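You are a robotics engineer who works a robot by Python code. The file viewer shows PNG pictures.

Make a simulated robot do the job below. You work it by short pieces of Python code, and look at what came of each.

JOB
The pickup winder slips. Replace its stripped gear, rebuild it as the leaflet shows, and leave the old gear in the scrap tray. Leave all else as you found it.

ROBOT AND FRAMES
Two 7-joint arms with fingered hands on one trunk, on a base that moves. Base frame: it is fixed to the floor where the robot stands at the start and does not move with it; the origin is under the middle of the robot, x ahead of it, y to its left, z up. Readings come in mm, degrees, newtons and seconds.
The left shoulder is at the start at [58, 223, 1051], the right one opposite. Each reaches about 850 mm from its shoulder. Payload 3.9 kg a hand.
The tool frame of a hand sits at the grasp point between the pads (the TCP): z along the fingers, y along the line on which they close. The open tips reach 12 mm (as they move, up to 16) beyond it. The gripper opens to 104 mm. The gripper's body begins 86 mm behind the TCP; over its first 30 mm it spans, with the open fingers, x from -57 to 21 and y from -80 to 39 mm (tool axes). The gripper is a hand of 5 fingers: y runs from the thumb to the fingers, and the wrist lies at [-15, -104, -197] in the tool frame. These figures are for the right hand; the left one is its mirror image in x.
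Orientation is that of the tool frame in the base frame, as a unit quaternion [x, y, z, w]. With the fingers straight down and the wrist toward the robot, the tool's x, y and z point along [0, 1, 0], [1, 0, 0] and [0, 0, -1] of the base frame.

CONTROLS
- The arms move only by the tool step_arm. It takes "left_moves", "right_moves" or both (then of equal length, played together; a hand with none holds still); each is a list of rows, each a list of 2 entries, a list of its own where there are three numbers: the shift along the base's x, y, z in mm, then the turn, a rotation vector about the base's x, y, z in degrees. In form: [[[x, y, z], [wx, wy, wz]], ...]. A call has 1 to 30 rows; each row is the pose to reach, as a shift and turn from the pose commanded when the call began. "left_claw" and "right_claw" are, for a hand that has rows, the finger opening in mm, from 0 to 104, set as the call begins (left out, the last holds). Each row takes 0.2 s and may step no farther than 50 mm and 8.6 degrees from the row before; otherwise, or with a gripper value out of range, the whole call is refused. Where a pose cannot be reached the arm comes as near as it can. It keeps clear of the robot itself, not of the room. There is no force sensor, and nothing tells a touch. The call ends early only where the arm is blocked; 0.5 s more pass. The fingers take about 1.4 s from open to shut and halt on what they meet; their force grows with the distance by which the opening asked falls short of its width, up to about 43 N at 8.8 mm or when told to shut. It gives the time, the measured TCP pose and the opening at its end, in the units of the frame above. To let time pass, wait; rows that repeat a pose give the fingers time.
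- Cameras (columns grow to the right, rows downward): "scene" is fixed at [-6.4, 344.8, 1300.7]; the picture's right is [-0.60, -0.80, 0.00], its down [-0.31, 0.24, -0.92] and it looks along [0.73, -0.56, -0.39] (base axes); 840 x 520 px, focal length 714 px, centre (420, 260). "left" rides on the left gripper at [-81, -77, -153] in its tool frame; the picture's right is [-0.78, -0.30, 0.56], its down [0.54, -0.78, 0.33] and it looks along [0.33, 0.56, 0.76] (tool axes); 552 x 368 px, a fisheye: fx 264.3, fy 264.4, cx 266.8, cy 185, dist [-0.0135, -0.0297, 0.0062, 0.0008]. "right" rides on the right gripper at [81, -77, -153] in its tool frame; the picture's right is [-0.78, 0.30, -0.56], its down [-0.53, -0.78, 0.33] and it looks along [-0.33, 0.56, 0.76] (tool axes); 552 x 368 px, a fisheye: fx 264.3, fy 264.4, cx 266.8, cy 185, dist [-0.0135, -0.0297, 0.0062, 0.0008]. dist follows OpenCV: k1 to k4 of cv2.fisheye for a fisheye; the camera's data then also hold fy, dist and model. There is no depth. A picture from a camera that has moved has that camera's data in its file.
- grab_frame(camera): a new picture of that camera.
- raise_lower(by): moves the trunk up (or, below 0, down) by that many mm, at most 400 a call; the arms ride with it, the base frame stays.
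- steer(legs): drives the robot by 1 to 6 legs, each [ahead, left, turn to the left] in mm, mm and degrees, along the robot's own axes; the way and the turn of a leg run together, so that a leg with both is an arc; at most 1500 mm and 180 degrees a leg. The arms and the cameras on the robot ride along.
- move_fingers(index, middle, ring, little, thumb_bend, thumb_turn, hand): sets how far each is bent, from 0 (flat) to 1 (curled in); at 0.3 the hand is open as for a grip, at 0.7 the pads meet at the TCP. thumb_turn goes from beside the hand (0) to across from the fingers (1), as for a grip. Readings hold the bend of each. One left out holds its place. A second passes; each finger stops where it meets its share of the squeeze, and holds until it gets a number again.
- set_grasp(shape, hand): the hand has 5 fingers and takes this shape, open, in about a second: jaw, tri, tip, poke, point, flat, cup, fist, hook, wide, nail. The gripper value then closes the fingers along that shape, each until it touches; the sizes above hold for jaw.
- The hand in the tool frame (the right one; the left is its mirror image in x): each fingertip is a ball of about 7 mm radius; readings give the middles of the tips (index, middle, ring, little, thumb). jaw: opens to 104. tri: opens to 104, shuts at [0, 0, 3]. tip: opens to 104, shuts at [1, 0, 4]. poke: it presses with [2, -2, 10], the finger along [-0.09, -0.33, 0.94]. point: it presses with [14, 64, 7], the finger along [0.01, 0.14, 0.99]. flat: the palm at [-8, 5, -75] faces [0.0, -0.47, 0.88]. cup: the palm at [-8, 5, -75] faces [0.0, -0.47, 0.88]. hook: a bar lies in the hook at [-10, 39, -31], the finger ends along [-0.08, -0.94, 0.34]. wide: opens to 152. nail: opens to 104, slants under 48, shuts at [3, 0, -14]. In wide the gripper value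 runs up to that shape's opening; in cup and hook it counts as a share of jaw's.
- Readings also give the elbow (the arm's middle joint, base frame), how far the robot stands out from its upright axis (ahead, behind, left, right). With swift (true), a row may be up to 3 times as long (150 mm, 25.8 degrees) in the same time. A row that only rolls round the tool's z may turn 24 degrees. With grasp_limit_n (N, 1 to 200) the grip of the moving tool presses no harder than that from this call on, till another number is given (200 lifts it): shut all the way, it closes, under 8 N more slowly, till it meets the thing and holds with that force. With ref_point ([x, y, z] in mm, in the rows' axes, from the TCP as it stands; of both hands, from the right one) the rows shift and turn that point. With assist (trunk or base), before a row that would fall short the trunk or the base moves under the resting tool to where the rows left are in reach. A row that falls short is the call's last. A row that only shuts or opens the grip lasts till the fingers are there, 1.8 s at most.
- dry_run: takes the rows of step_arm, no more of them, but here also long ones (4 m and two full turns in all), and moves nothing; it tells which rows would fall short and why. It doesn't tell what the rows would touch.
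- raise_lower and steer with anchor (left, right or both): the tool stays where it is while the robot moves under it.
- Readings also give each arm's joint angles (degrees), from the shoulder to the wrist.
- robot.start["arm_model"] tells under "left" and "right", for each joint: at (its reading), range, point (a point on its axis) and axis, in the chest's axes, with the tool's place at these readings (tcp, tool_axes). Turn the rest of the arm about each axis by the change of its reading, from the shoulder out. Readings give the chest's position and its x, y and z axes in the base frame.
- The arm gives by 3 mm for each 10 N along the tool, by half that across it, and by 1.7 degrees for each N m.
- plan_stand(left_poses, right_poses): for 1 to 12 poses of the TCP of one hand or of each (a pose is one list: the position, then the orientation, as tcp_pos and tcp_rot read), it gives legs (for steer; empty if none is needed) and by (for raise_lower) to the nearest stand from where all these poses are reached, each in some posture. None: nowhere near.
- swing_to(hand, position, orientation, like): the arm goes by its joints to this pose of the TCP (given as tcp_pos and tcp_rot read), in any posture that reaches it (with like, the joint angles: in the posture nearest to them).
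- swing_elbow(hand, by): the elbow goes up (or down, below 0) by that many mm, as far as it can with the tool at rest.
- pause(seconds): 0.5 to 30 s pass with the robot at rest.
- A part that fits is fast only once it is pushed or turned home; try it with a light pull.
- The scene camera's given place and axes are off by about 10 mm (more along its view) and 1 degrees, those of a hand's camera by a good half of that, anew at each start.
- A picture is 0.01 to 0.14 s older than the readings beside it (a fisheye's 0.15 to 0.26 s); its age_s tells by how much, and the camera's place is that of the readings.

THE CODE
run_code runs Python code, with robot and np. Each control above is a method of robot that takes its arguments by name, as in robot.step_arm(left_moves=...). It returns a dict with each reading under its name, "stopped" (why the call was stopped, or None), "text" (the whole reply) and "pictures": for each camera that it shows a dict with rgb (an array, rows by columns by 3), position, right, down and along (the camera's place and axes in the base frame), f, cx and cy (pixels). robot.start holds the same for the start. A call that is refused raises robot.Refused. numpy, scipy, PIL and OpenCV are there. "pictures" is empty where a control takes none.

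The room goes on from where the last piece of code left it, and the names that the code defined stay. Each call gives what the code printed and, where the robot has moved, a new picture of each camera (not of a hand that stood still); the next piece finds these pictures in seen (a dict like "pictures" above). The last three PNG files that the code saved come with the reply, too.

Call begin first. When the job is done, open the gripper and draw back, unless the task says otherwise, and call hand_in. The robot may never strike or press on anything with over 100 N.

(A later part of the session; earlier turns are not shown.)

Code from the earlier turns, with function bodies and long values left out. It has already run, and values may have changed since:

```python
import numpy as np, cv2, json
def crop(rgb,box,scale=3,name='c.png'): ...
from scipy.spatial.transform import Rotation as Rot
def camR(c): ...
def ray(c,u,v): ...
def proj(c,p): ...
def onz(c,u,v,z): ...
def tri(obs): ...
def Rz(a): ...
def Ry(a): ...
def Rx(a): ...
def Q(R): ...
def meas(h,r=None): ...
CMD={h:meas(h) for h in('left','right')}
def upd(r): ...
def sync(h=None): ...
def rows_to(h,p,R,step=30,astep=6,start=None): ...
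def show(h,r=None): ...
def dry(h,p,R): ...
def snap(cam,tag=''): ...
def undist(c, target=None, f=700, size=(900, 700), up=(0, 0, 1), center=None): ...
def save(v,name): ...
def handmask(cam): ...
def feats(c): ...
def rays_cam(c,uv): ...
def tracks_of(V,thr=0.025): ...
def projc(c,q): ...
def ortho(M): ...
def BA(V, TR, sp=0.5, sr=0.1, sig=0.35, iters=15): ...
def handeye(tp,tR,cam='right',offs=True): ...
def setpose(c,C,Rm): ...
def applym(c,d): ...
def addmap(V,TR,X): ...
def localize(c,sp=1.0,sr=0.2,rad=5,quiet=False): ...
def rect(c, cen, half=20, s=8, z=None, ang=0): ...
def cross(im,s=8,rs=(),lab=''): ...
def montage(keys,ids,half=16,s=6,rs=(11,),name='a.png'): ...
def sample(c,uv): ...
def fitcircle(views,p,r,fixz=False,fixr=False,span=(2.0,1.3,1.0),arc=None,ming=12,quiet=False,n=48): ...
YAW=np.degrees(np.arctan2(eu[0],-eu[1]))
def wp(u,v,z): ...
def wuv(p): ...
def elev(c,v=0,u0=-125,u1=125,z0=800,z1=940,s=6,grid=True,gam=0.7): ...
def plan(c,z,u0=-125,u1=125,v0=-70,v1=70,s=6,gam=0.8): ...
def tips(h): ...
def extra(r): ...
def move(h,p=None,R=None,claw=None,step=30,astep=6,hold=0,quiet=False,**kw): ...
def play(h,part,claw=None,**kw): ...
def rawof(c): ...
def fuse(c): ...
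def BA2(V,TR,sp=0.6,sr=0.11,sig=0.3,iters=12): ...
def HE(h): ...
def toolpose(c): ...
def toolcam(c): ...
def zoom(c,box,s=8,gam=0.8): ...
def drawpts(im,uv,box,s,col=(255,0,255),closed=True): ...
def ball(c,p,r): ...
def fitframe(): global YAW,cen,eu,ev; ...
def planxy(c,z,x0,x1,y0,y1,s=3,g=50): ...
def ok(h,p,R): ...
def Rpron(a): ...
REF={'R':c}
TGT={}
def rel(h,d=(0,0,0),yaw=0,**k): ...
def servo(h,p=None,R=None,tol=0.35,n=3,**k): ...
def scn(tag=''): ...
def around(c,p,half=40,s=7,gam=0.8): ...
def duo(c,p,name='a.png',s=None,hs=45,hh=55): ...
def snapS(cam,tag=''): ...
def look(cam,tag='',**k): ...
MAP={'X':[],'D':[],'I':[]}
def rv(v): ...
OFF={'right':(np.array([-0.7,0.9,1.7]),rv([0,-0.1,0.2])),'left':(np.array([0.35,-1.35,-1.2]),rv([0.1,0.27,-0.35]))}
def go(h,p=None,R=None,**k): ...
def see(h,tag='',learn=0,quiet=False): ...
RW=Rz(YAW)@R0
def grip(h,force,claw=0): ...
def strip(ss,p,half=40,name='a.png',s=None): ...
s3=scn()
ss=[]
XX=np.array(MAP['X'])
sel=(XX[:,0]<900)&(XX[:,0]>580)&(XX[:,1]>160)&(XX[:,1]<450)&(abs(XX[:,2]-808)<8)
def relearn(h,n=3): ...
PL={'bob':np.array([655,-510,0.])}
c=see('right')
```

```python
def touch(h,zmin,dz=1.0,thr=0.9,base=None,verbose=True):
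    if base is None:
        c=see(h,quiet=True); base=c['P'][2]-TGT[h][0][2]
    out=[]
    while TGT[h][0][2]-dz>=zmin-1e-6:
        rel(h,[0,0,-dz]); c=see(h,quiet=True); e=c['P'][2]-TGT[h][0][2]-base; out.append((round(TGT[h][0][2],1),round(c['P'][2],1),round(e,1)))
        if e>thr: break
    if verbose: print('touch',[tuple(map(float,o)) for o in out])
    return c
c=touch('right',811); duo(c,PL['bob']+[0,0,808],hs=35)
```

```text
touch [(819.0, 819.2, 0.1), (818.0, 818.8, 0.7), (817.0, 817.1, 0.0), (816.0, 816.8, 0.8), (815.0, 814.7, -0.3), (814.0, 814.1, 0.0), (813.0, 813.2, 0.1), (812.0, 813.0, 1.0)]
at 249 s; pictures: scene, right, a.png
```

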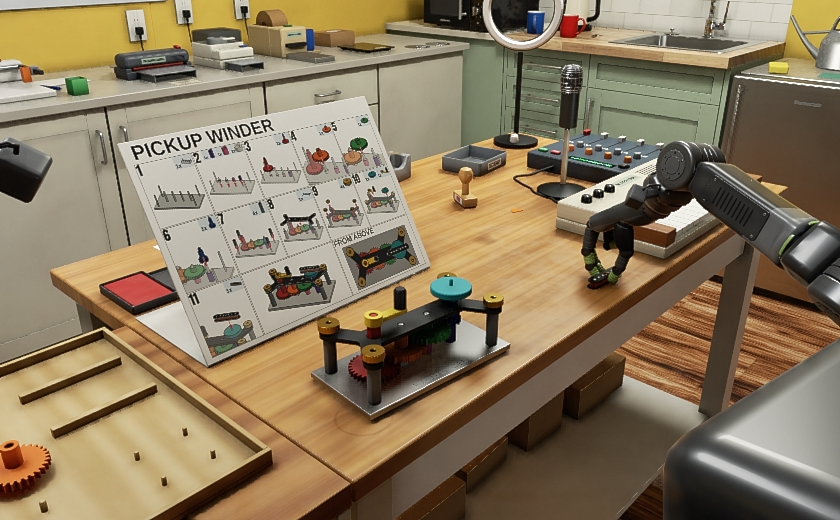

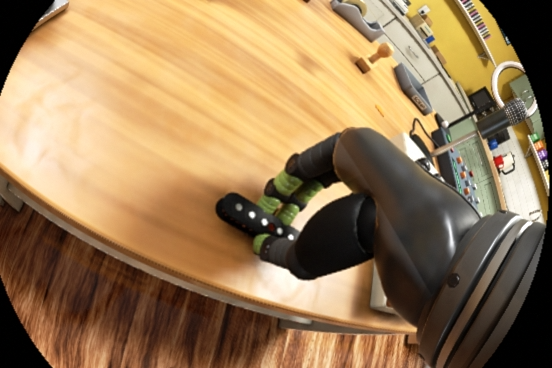

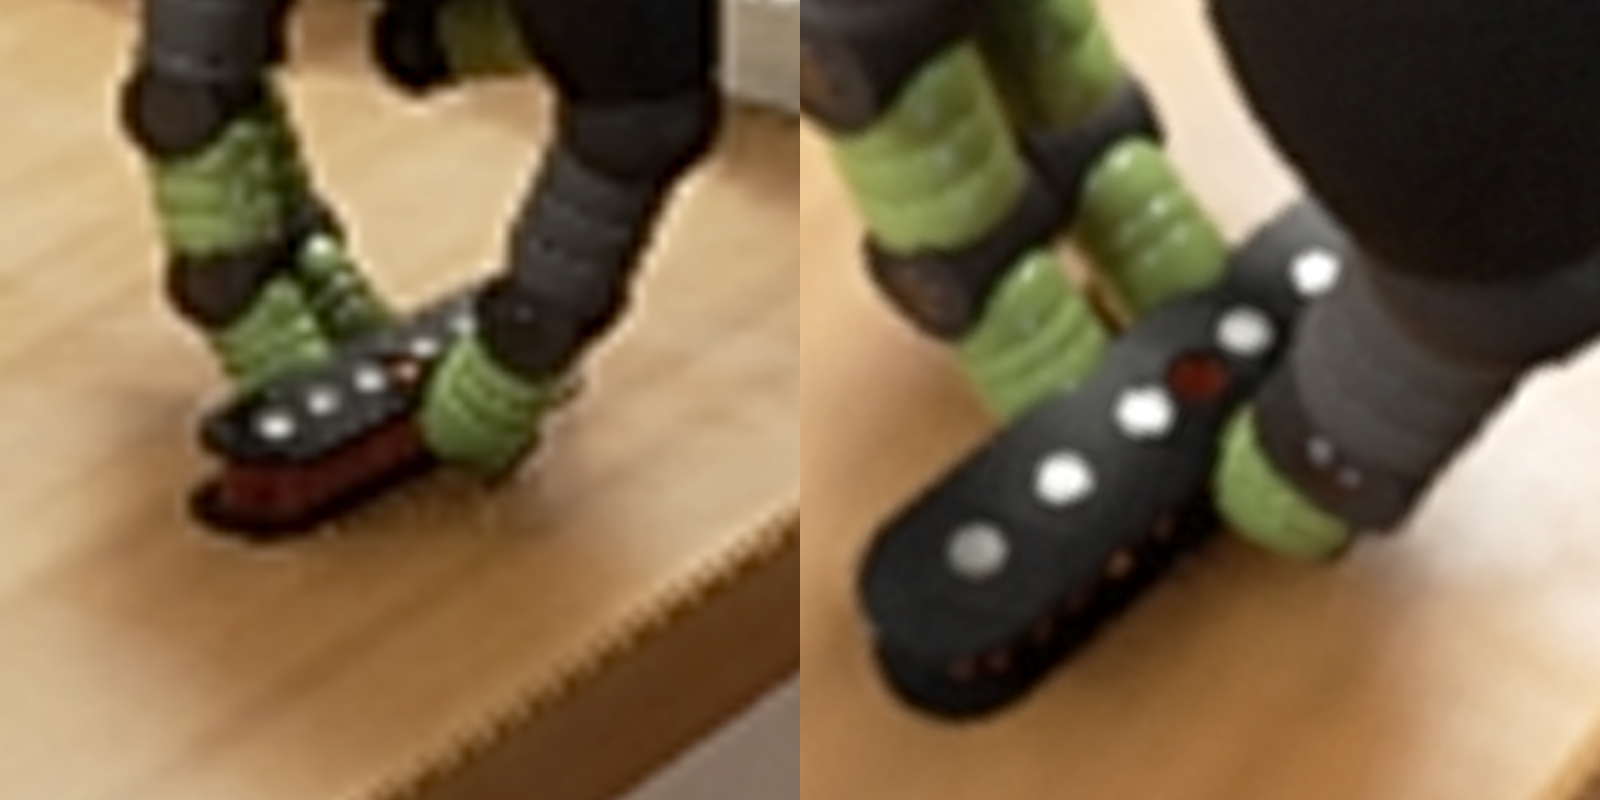

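```python
go('right',PL['bob']+[0,0,813.0]); go('right',claw=36); upd(robot.pause(seconds=0.5))
go('right',PL['bob']+[0,0,835],step=8); c=see('right','bobbin down'); REF['bob_tab']=c
a=rect(c,PL['bob']+[0,0,813],(30,50),8,ang=YAW)
go('right',PL['bob']+[0,0,940]); go('right',wp(63.5,0,940),claw=72); c=see('right',learn=0.5)
b=rect(c,wp(63.5,0,893.5),(30,50),8,ang=YAW); save(np.hstack([cross(a),cross(b)]),'b.png')
duo(c,wp(63.5,0,893))
```

```text
see right 122 bobbin down tool [654.3, -508.9, 834.5] off tgt [-0.7, 1.1, -0.5] [0.1, -0.3, -0.1] gap 37.3 tips [[8.6, 25.8, 4.3], [-9.1, 24.6, 3.8], [0.1, -25.3, 2.4]]
see right 123  tool [642.0, -182.3, 938.0] off tgt [0.0, -0.2, -2.0] [0.0, -0.3, -0.0] gap 68.5 tips [[9.1, 42.1, 3.7], [-9.1, 42.3, 4.3], [0.5, -44.1, 2.5]]
at 259 s; pictures: scene, right, b.png, a.png
```

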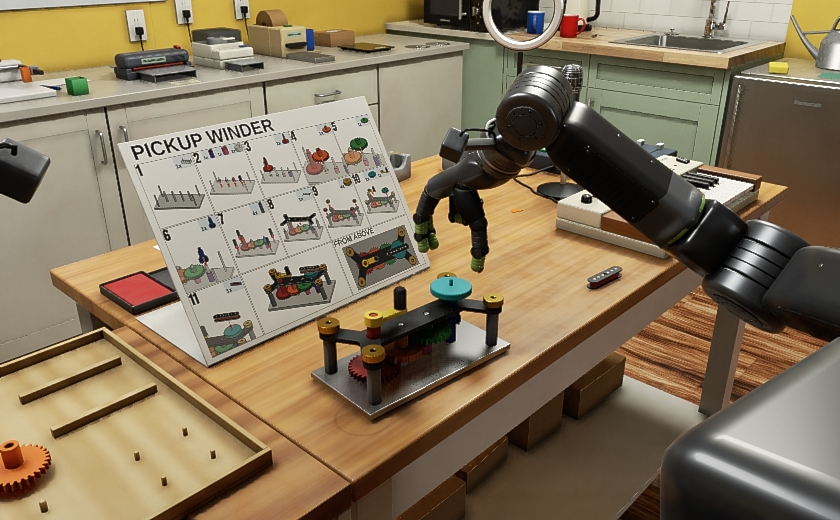

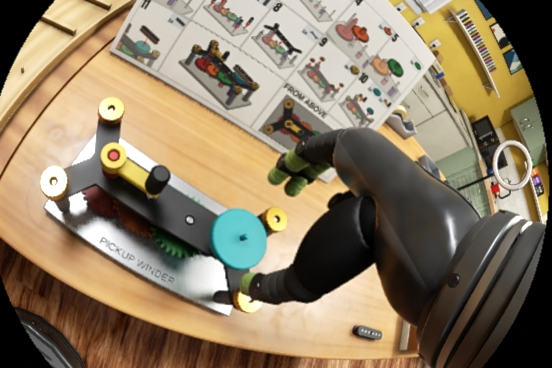

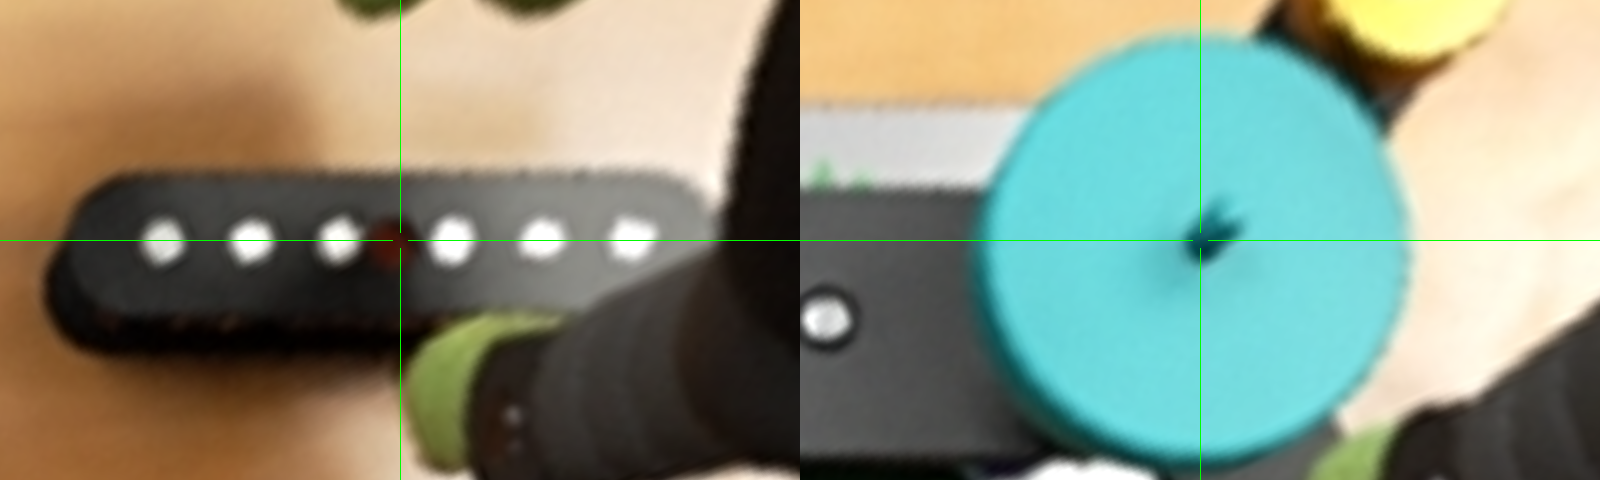

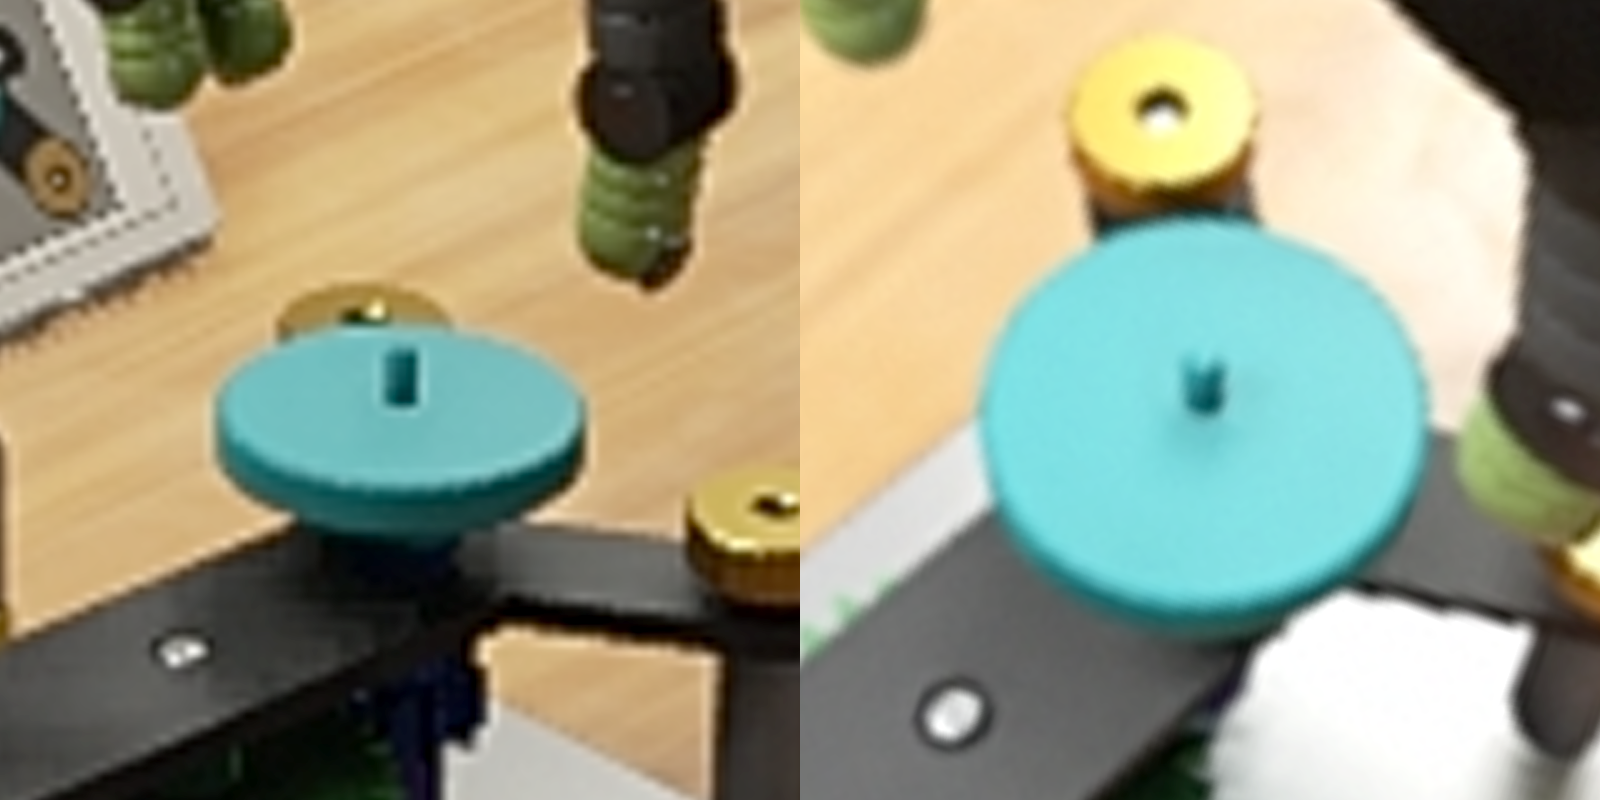

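```python
def arrive(h,p,R=None,up=12,n=2,**k):
    # come from above, learning the offset on the way
    p=np.array(p,float); go(h,p+[0,0,up+6],R,**k)
    for i in range(n):
        go(h,p+[0,0,up+3-3*i]); c=see(h,learn=0.6,quiet=True)
    go(h,p,step=5); return see(h)
c=arrive('right',wp(63.6,0,892.3),RW,up=20)
grip('right',25); c=see('right','platter gripped'); REF['plat']=c; s1=duo(c,wp(63,0,890),'a.png')
ss=[]
for d in (11,2,2,2):
    rel('right',[0,0,d],step=1.5); c=see('right'); ss.append(scn())
strip(ss,wp(75,-15,860),58,'b.png')
```

```text
see right 127  tool [641.8, -183.1, 892.4] off tgt [-0.3, -0.9, 0.1] [0.3, 0.1, -0.0] gap 68.5 tips [[9.1, 42.1, 3.7], [-9.1, 42.3, 4.3], [0.5, -44.1, 2.5]]
see right 128 platter gripped tool [641.7, -183.0, 892.6] off tgt [-0.3, -0.9, 0.3] [0.3, 0.1, -0.1] gap 41.1 tips [[9.8, 30.4, 3.5], [-9.5, 30.0, 3.7], [-0.1, -30.1, 2.8]]
see right 130  tool [642.0, -182.5, 903.0] off tgt [-0.0, -0.3, -0.3] [-0.1, -0.1, -0.1] gap 40.6 tips [[9.8, 30.4, 3.5], [-7.8, 30.0, 3.3], [-0.1, -30.1, 2.8]]
see right 132  tool [641.8, -183.4, 904.5] off tgt [-0.2, -1.2, -0.8] [-0.1, -0.1, -0.0] gap 40.6 tips [[9.8, 30.4, 3.5], [-7.8, 30.0, 3.3], [-0.1, -30.1, 2.8]]
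see right 134  tool [641.7, -183.5, 904.9] off tgt [-0.3, -1.3, -2.4] [-0.1, -0.1, -0.0] gap 40.6 tips [[9.1, 30.2, 4.1], [-9.0, 29.7, 3.2], [-0.1, -30.1, 2.8]]
see right 136  tool [641.7, -182.2, 910.0] off tgt [-0.4, -0.1, 0.7] [-0.1, -0.2, -0.0] gap 40.5 tips [[8.3, 31.1, 3.6], [-8.8, 28.9, 4.5], [0.7, -30.4, 3.4]]
at 272 s; pictures: scene, right, a.png, b.png
```

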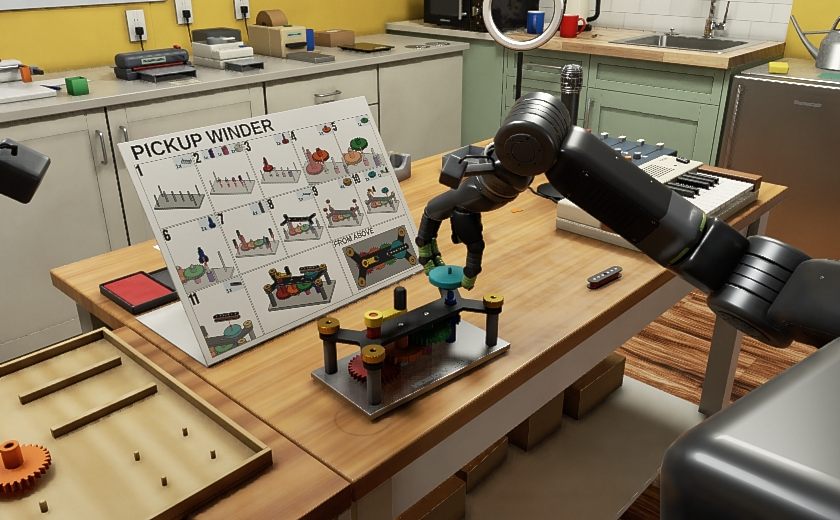

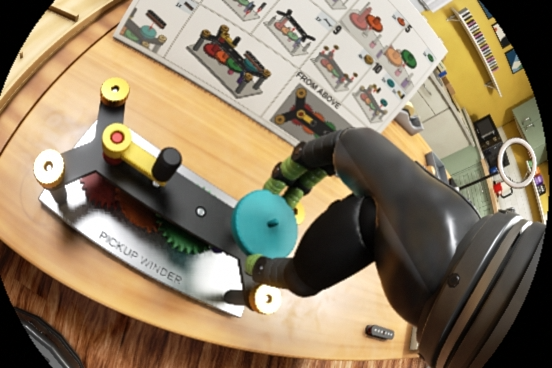

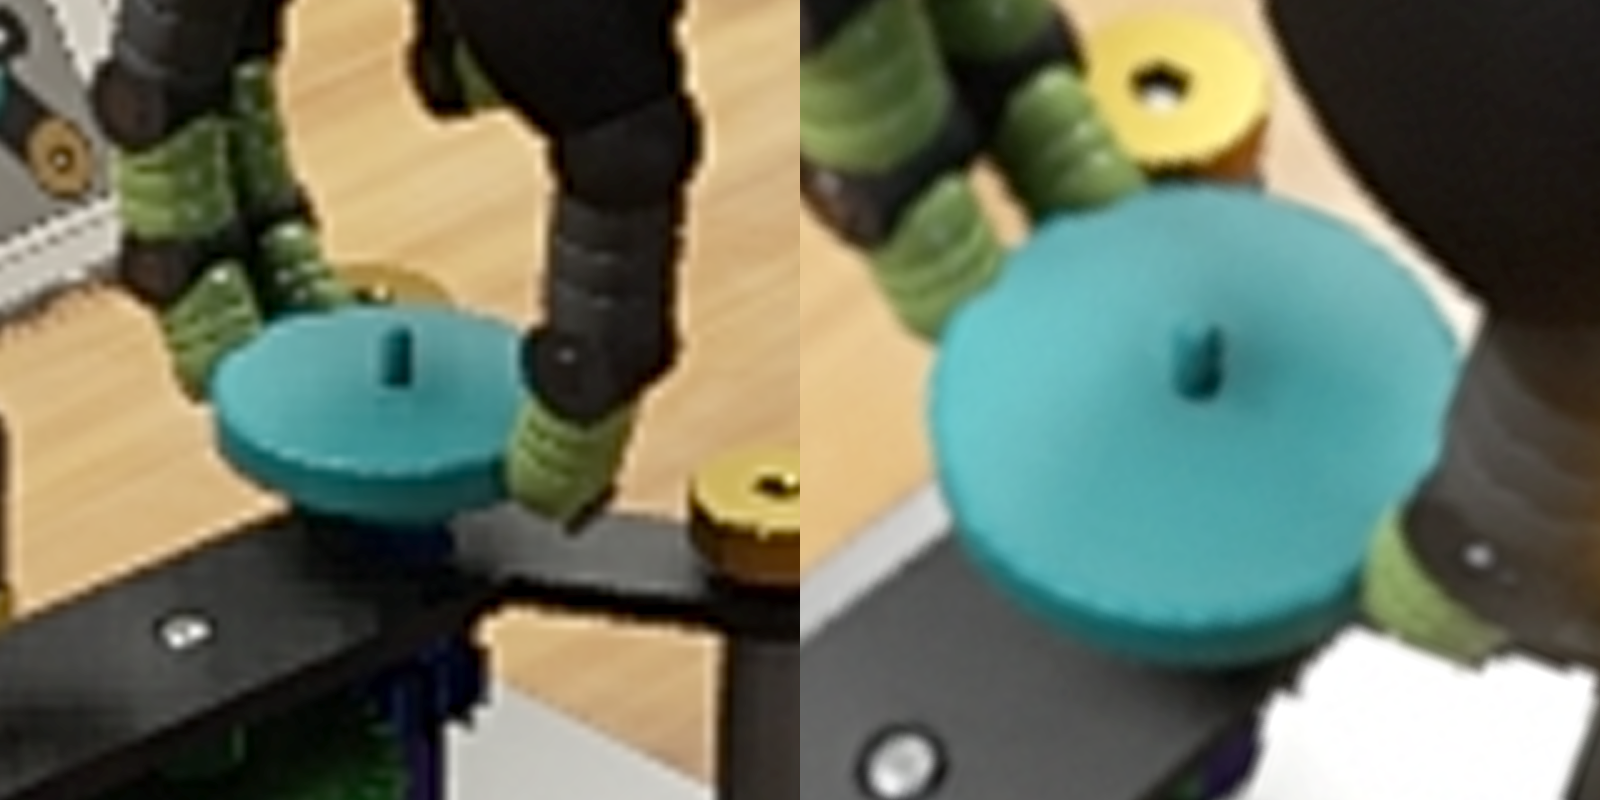

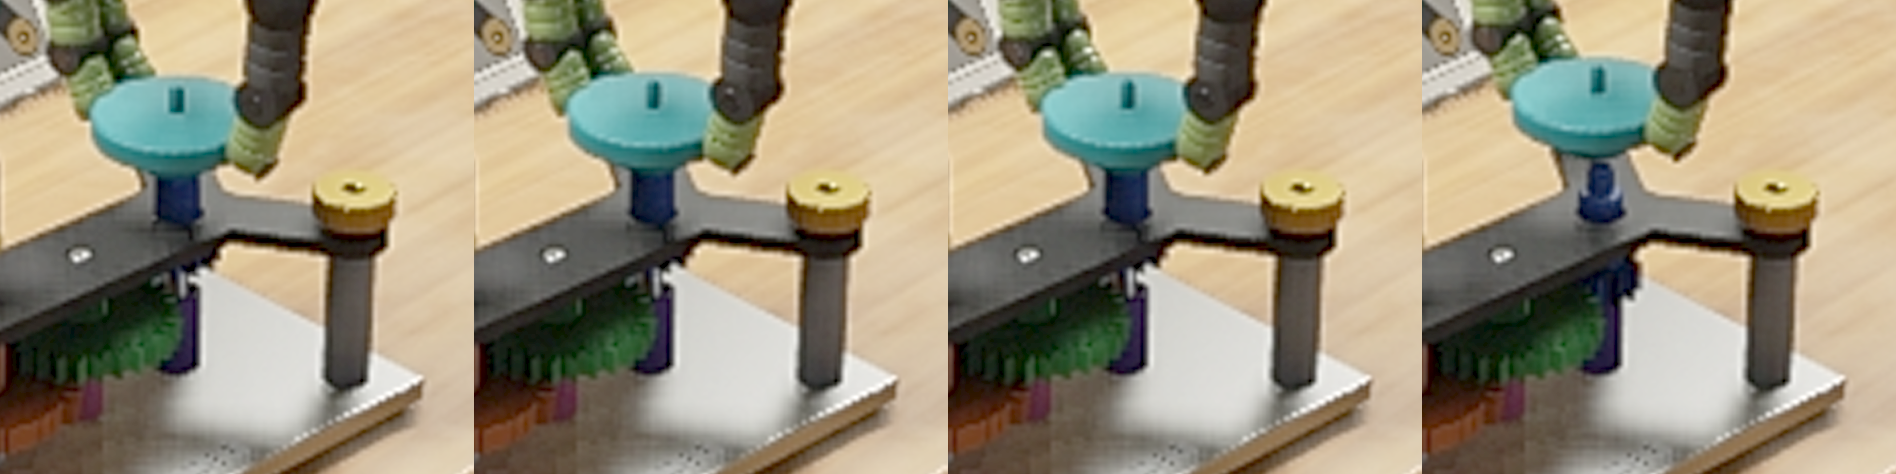

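```python
go('right',wp(63.6,0,940),step=10); c=see('right','platter lifted'); REF['plat_up']=c
x=fitcircle([c],c['P']+[0,0,-0.8],26.7,fixz=True,arc=0.0); print('platter - tcp',x[:3]-c['P'])
duo(c,wp(63.6,0,885),'b.png')
PL['plat']=np.array([675,-420,0.])
go('right',PL['plat']+[0,0,940]); c=arrive('right',PL['plat']+[0,0,821],RW,up=6)
c=touch('right',816.5); duo(c,PL['plat']+[0,0,812],hs=35)
```

```text
see right 138 platter lifted tool [641.7, -182.9, 940.3] off tgt [-0.3, -0.7, 0.3] [-0.1, -0.1, -0.0] gap 40.0 tips [[9.1, 30.2, 4.2], [-8.8, 28.9, 4.5], [-1.5, -30.6, 3.1]]
circle [642.04, -181.61, 939.52, 26.93] n 20 mad 0.1
platter - tcp [ 0.3  1.3 -0.8]
see right 142  tool [674.5, -419.7, 821.0] off tgt [-0.5, 0.3, 0.0] [-0.0, -0.0, 0.0] gap 40.1 tips [[9.1, 30.2, 4.2], [-8.8, 28.9, 4.5], [0.3, -30.5, 3.4]]
touch [(820.0, 819.9, -0.3), (819.0, 819.4, 0.3), (818.0, 819.1, 1.0)]
at 285 s; pictures: scene, right, b.png, a.png
```

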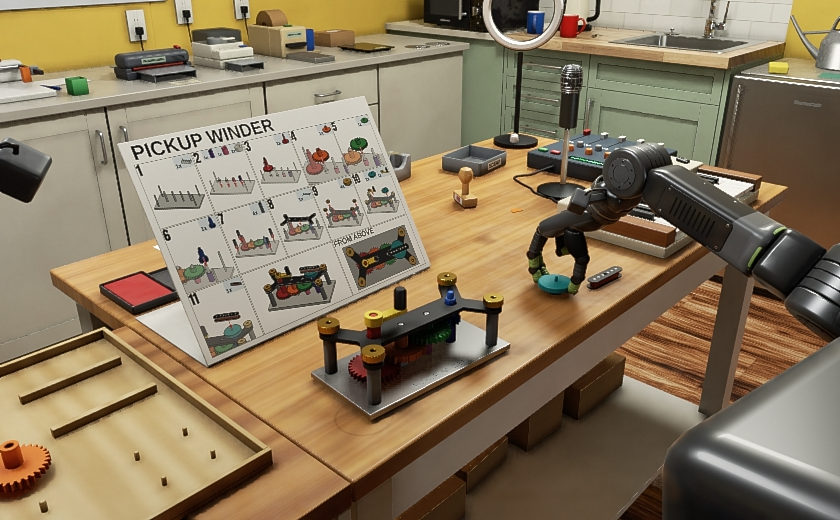

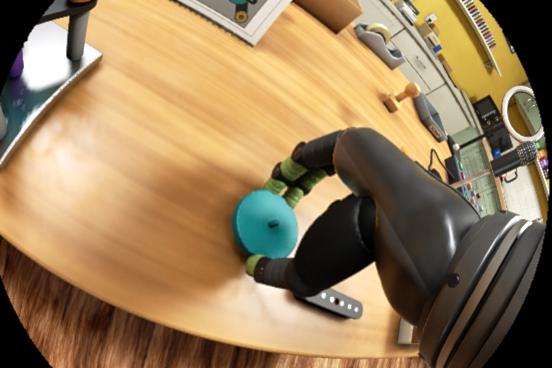

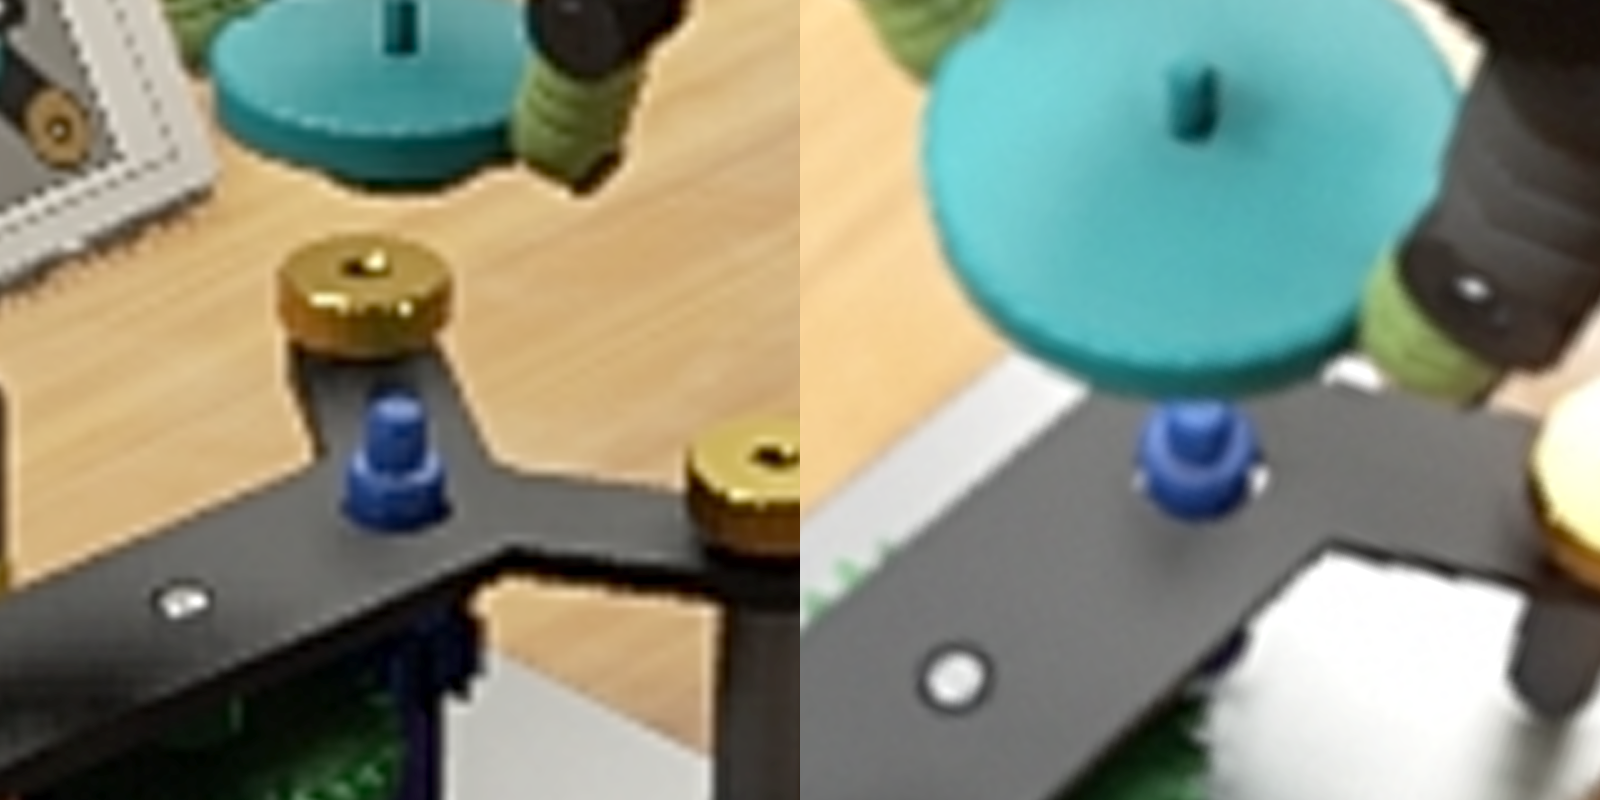

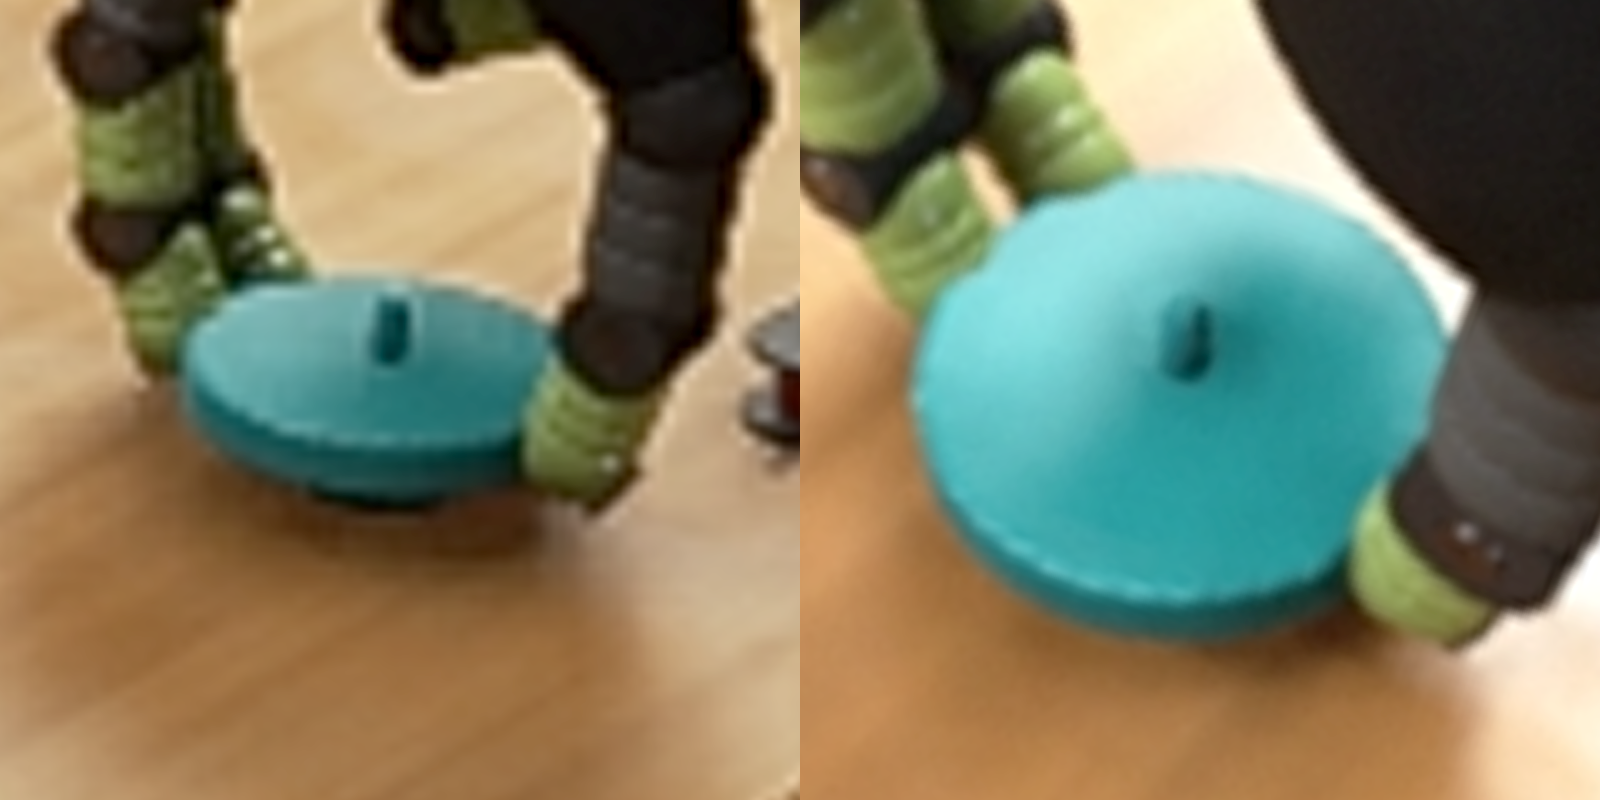

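```python
def release(h,to,soft=4):
    go(h,claw=0,grasp_limit_n=soft); go(h,claw=to); upd(robot.pause(seconds=0.5))
go('right',PL['plat']+[0,0,818.8]); release('right',68)
go('right',PL['plat']+[0,0,845],step=8); c=see('right','platter down'); REF['plat_tab']=c
x=fitcircle([c],PL['plat']+[0,0,818.5],26.8,fixz=True,arc=0.0)
go('right',PL['plat']+[0,0,960]); go('right',wp(-63,0,960),claw=40)
c=arrive('right',wp(-63,0,893.3),RW,up=16); duo(c,wp(-55,0,890),'a.png')
grip('right',25); c=see('right','crank gripped'); REF['crank']=c; s1=scn()
ss=[s1]
for d in (2,2,2):
    rel('right',[0,0,d],step=1); c=see('right'); ss.append(scn())
strip(ss,wp(-63,-10,855),62,'b.png')
```

```text
see right 148 platter down tool [674.3, -419.8, 845.1] off tgt [-0.7, 0.2, 0.1] [-0.0, -0.0, -0.0] gap 68.1 tips [[8.5, 41.1, 3.4], [-9.0, 41.3, 3.8], [0.3, -41.7, 3.0]]
circle [674.19, -418.49, 818.5, 26.87] n 24 mad 0.1
see right 151  tool [630.7, -55.8, 894.3] off tgt [0.3, 0.3, 1.0] [-0.1, 0.0, 0.0] gap 39.2 tips [[8.4, 26.9, 4.0], [-9.1, 26.5, 3.4], [0.4, -27.5, 3.3]]
see right 153 crank gripped tool [630.5, -55.6, 894.0] off tgt [0.1, 0.5, 0.7] [-0.1, -0.0, 0.0] gap 11.4 tips [[9.8, 11.2, 4.0], [-8.3, 13.0, 2.9], [0.1, -15.2, 3.5]]
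see right 155  tool [630.1, -56.1, 895.2] off tgt [-0.3, 0.0, -0.1] [-0.1, 0.0, -0.0] gap 11.4 tips [[9.8, 11.2, 4.0], [-7.5, 13.3, 3.1], [0.6, -14.7, 2.2]]
see right 157  tool [630.5, -56.0, 897.1] off tgt [0.1, 0.1, -0.2] [-0.1, 0.0, -0.0] gap 11.4 tips [[9.8, 11.2, 4.0], [-7.5, 13.3, 3.1], [0.6, -14.7, 2.2]]
see right 159  tool [630.0, -56.1, 897.7] off tgt [-0.4, -0.0, -1.6] [-0.1, 0.0, -0.0] gap 11.3 tips [[9.8, 11.2, 4.0], [-7.8, 13.1, 3.6], [1.3, -14.2, 2.2]]
at 306 s; pictures: scene, right, a.png, b.png
```

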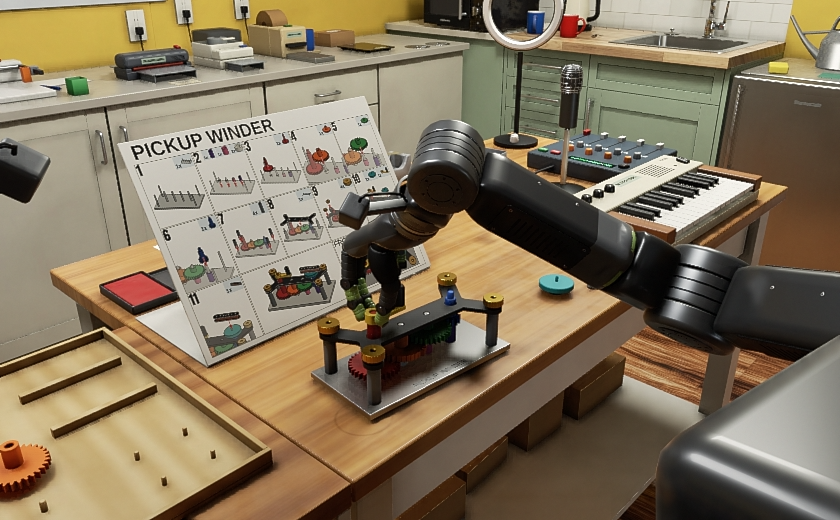

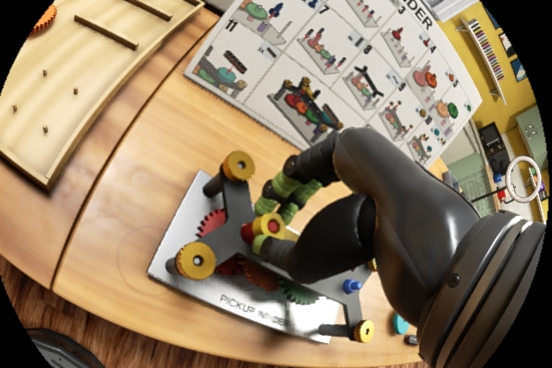

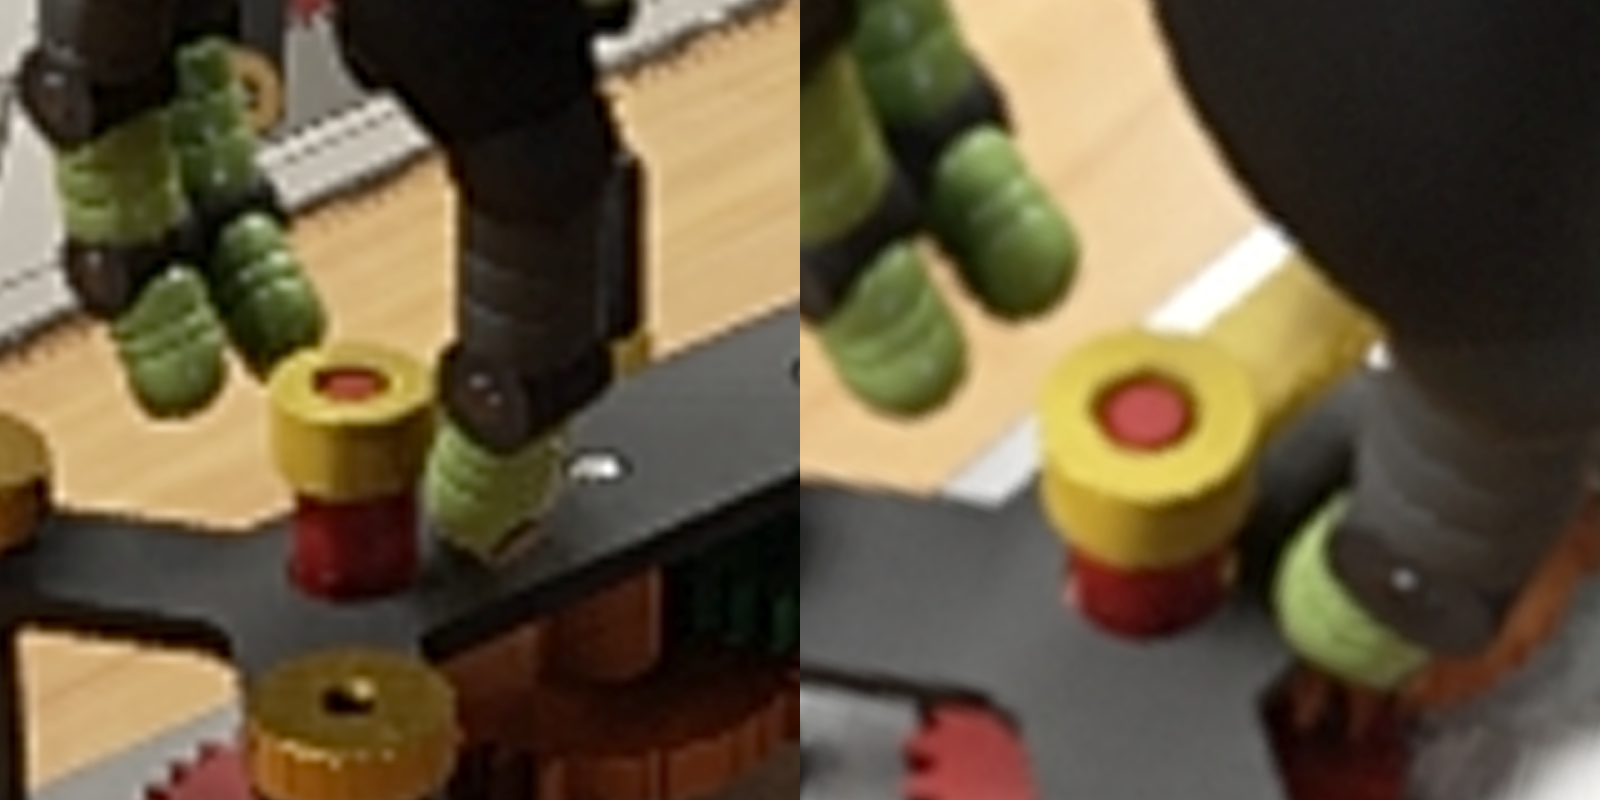

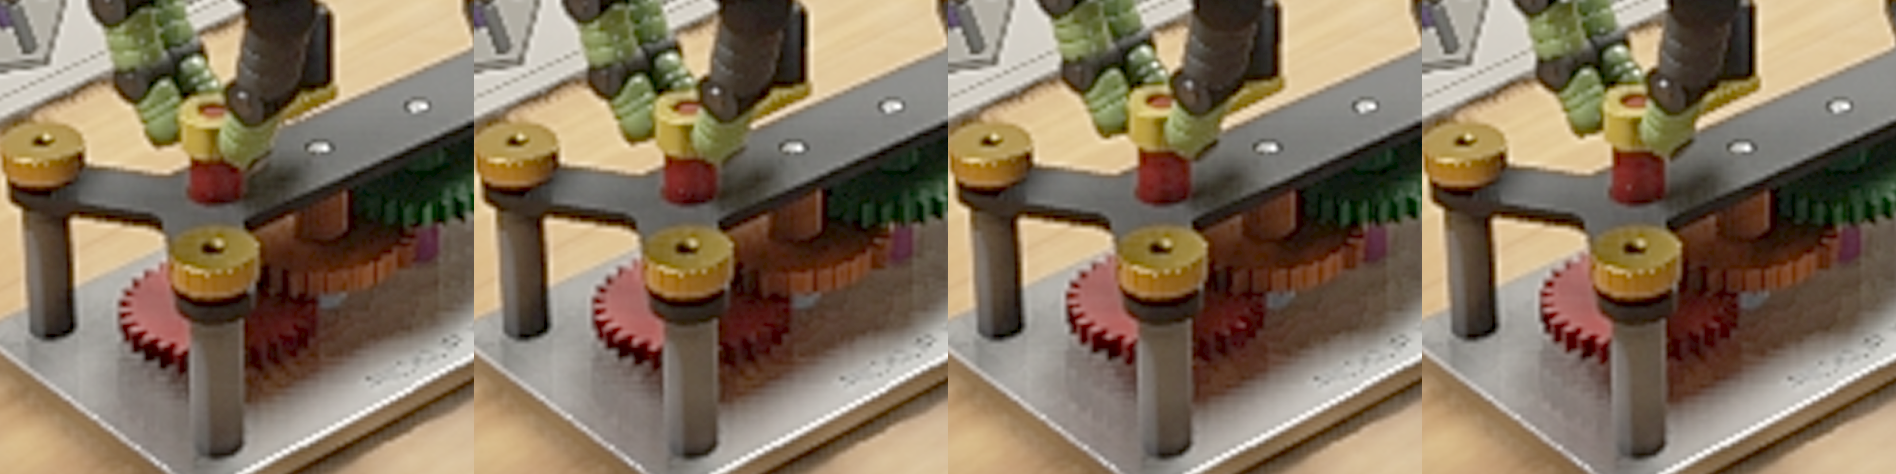

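```python
ss=[]
for d in (1.5,1.5,1.5):
    rel('right',[0,0,d],step=1); c=see('right'); ss.append(scn())
    if c['P'][2]-TGT['right'][0][2]>-0.7: break
strip(ss,wp(-63,-10,855),62,'b.png',s=4)
```

```text
see right 161  tool [629.8, -55.7, 901.0] off tgt [-0.6, 0.4, 0.2] [-0.0, -0.0, 0.0] gap 12.9 tips [[8.9, 11.2, 3.7], [-8.4, 13.4, 2.8], [1.3, -15.5, 3.5]]
at 308 s; pictures: scene, right, b.png
```

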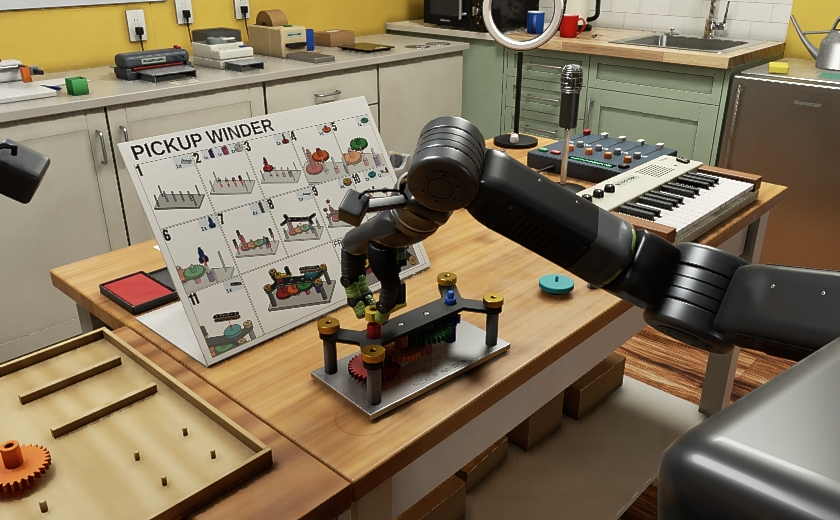

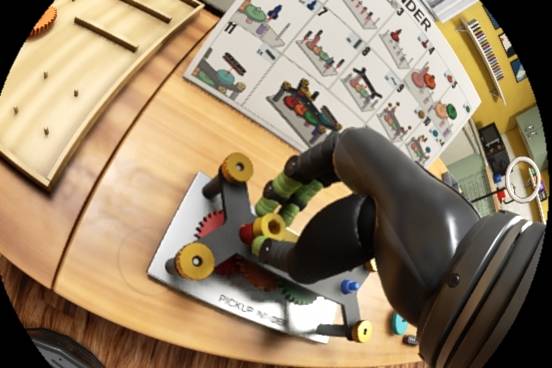

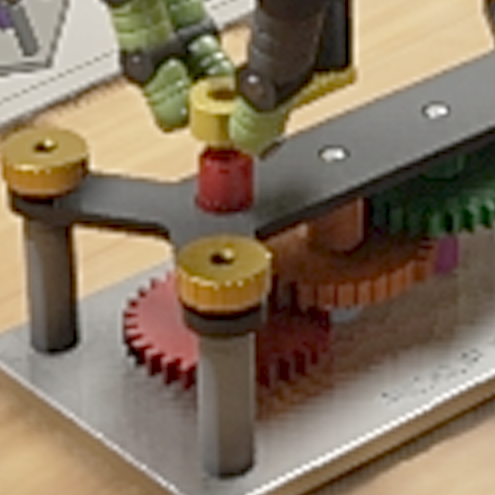

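```python
go('right',wp(-63,0,915),step=3); go('right',wp(-63,0,945),step=10); c=see('right','crank lifted'); REF['crank_up']=c; duo(c,wp(-63,0,905),'b.png')
PL['crank']=np.array([720,-305,0.])
go('right',PL['crank']+[0,0,945]); c=arrive('right',PL['crank']+[0,0,815],RW,up=6)
c=touch('right',810); duo(c,PL['crank']+[0,0,810],hs=35)
```

```text
see right 163 crank lifted tool [629.9, -55.4, 945.1] off tgt [-0.5, 0.8, 0.1] [-0.1, 0.0, -0.0] gap 12.9 tips [[8.9, 11.2, 3.7], [-8.4, 13.4, 2.8], [1.3, -16.0, 2.4]]
see right 167  tool [719.9, -304.7, 814.8] off tgt [-0.1, 0.3, -0.2] [-0.0, -0.0, 0.0] gap 11.3 tips [[9.8, 10.6, 4.0], [-8.4, 13.4, 2.8], [-0.5, -16.1, 3.8]]
touch [(814.0, 814.2, 0.1), (813.0, 813.4, 0.3), (812.0, 812.1, 0.1), (811.0, 810.5, -0.6), (810.0, 811.0, 0.9)]
at 325 s; pictures: scene, right, b.png, a.png
```

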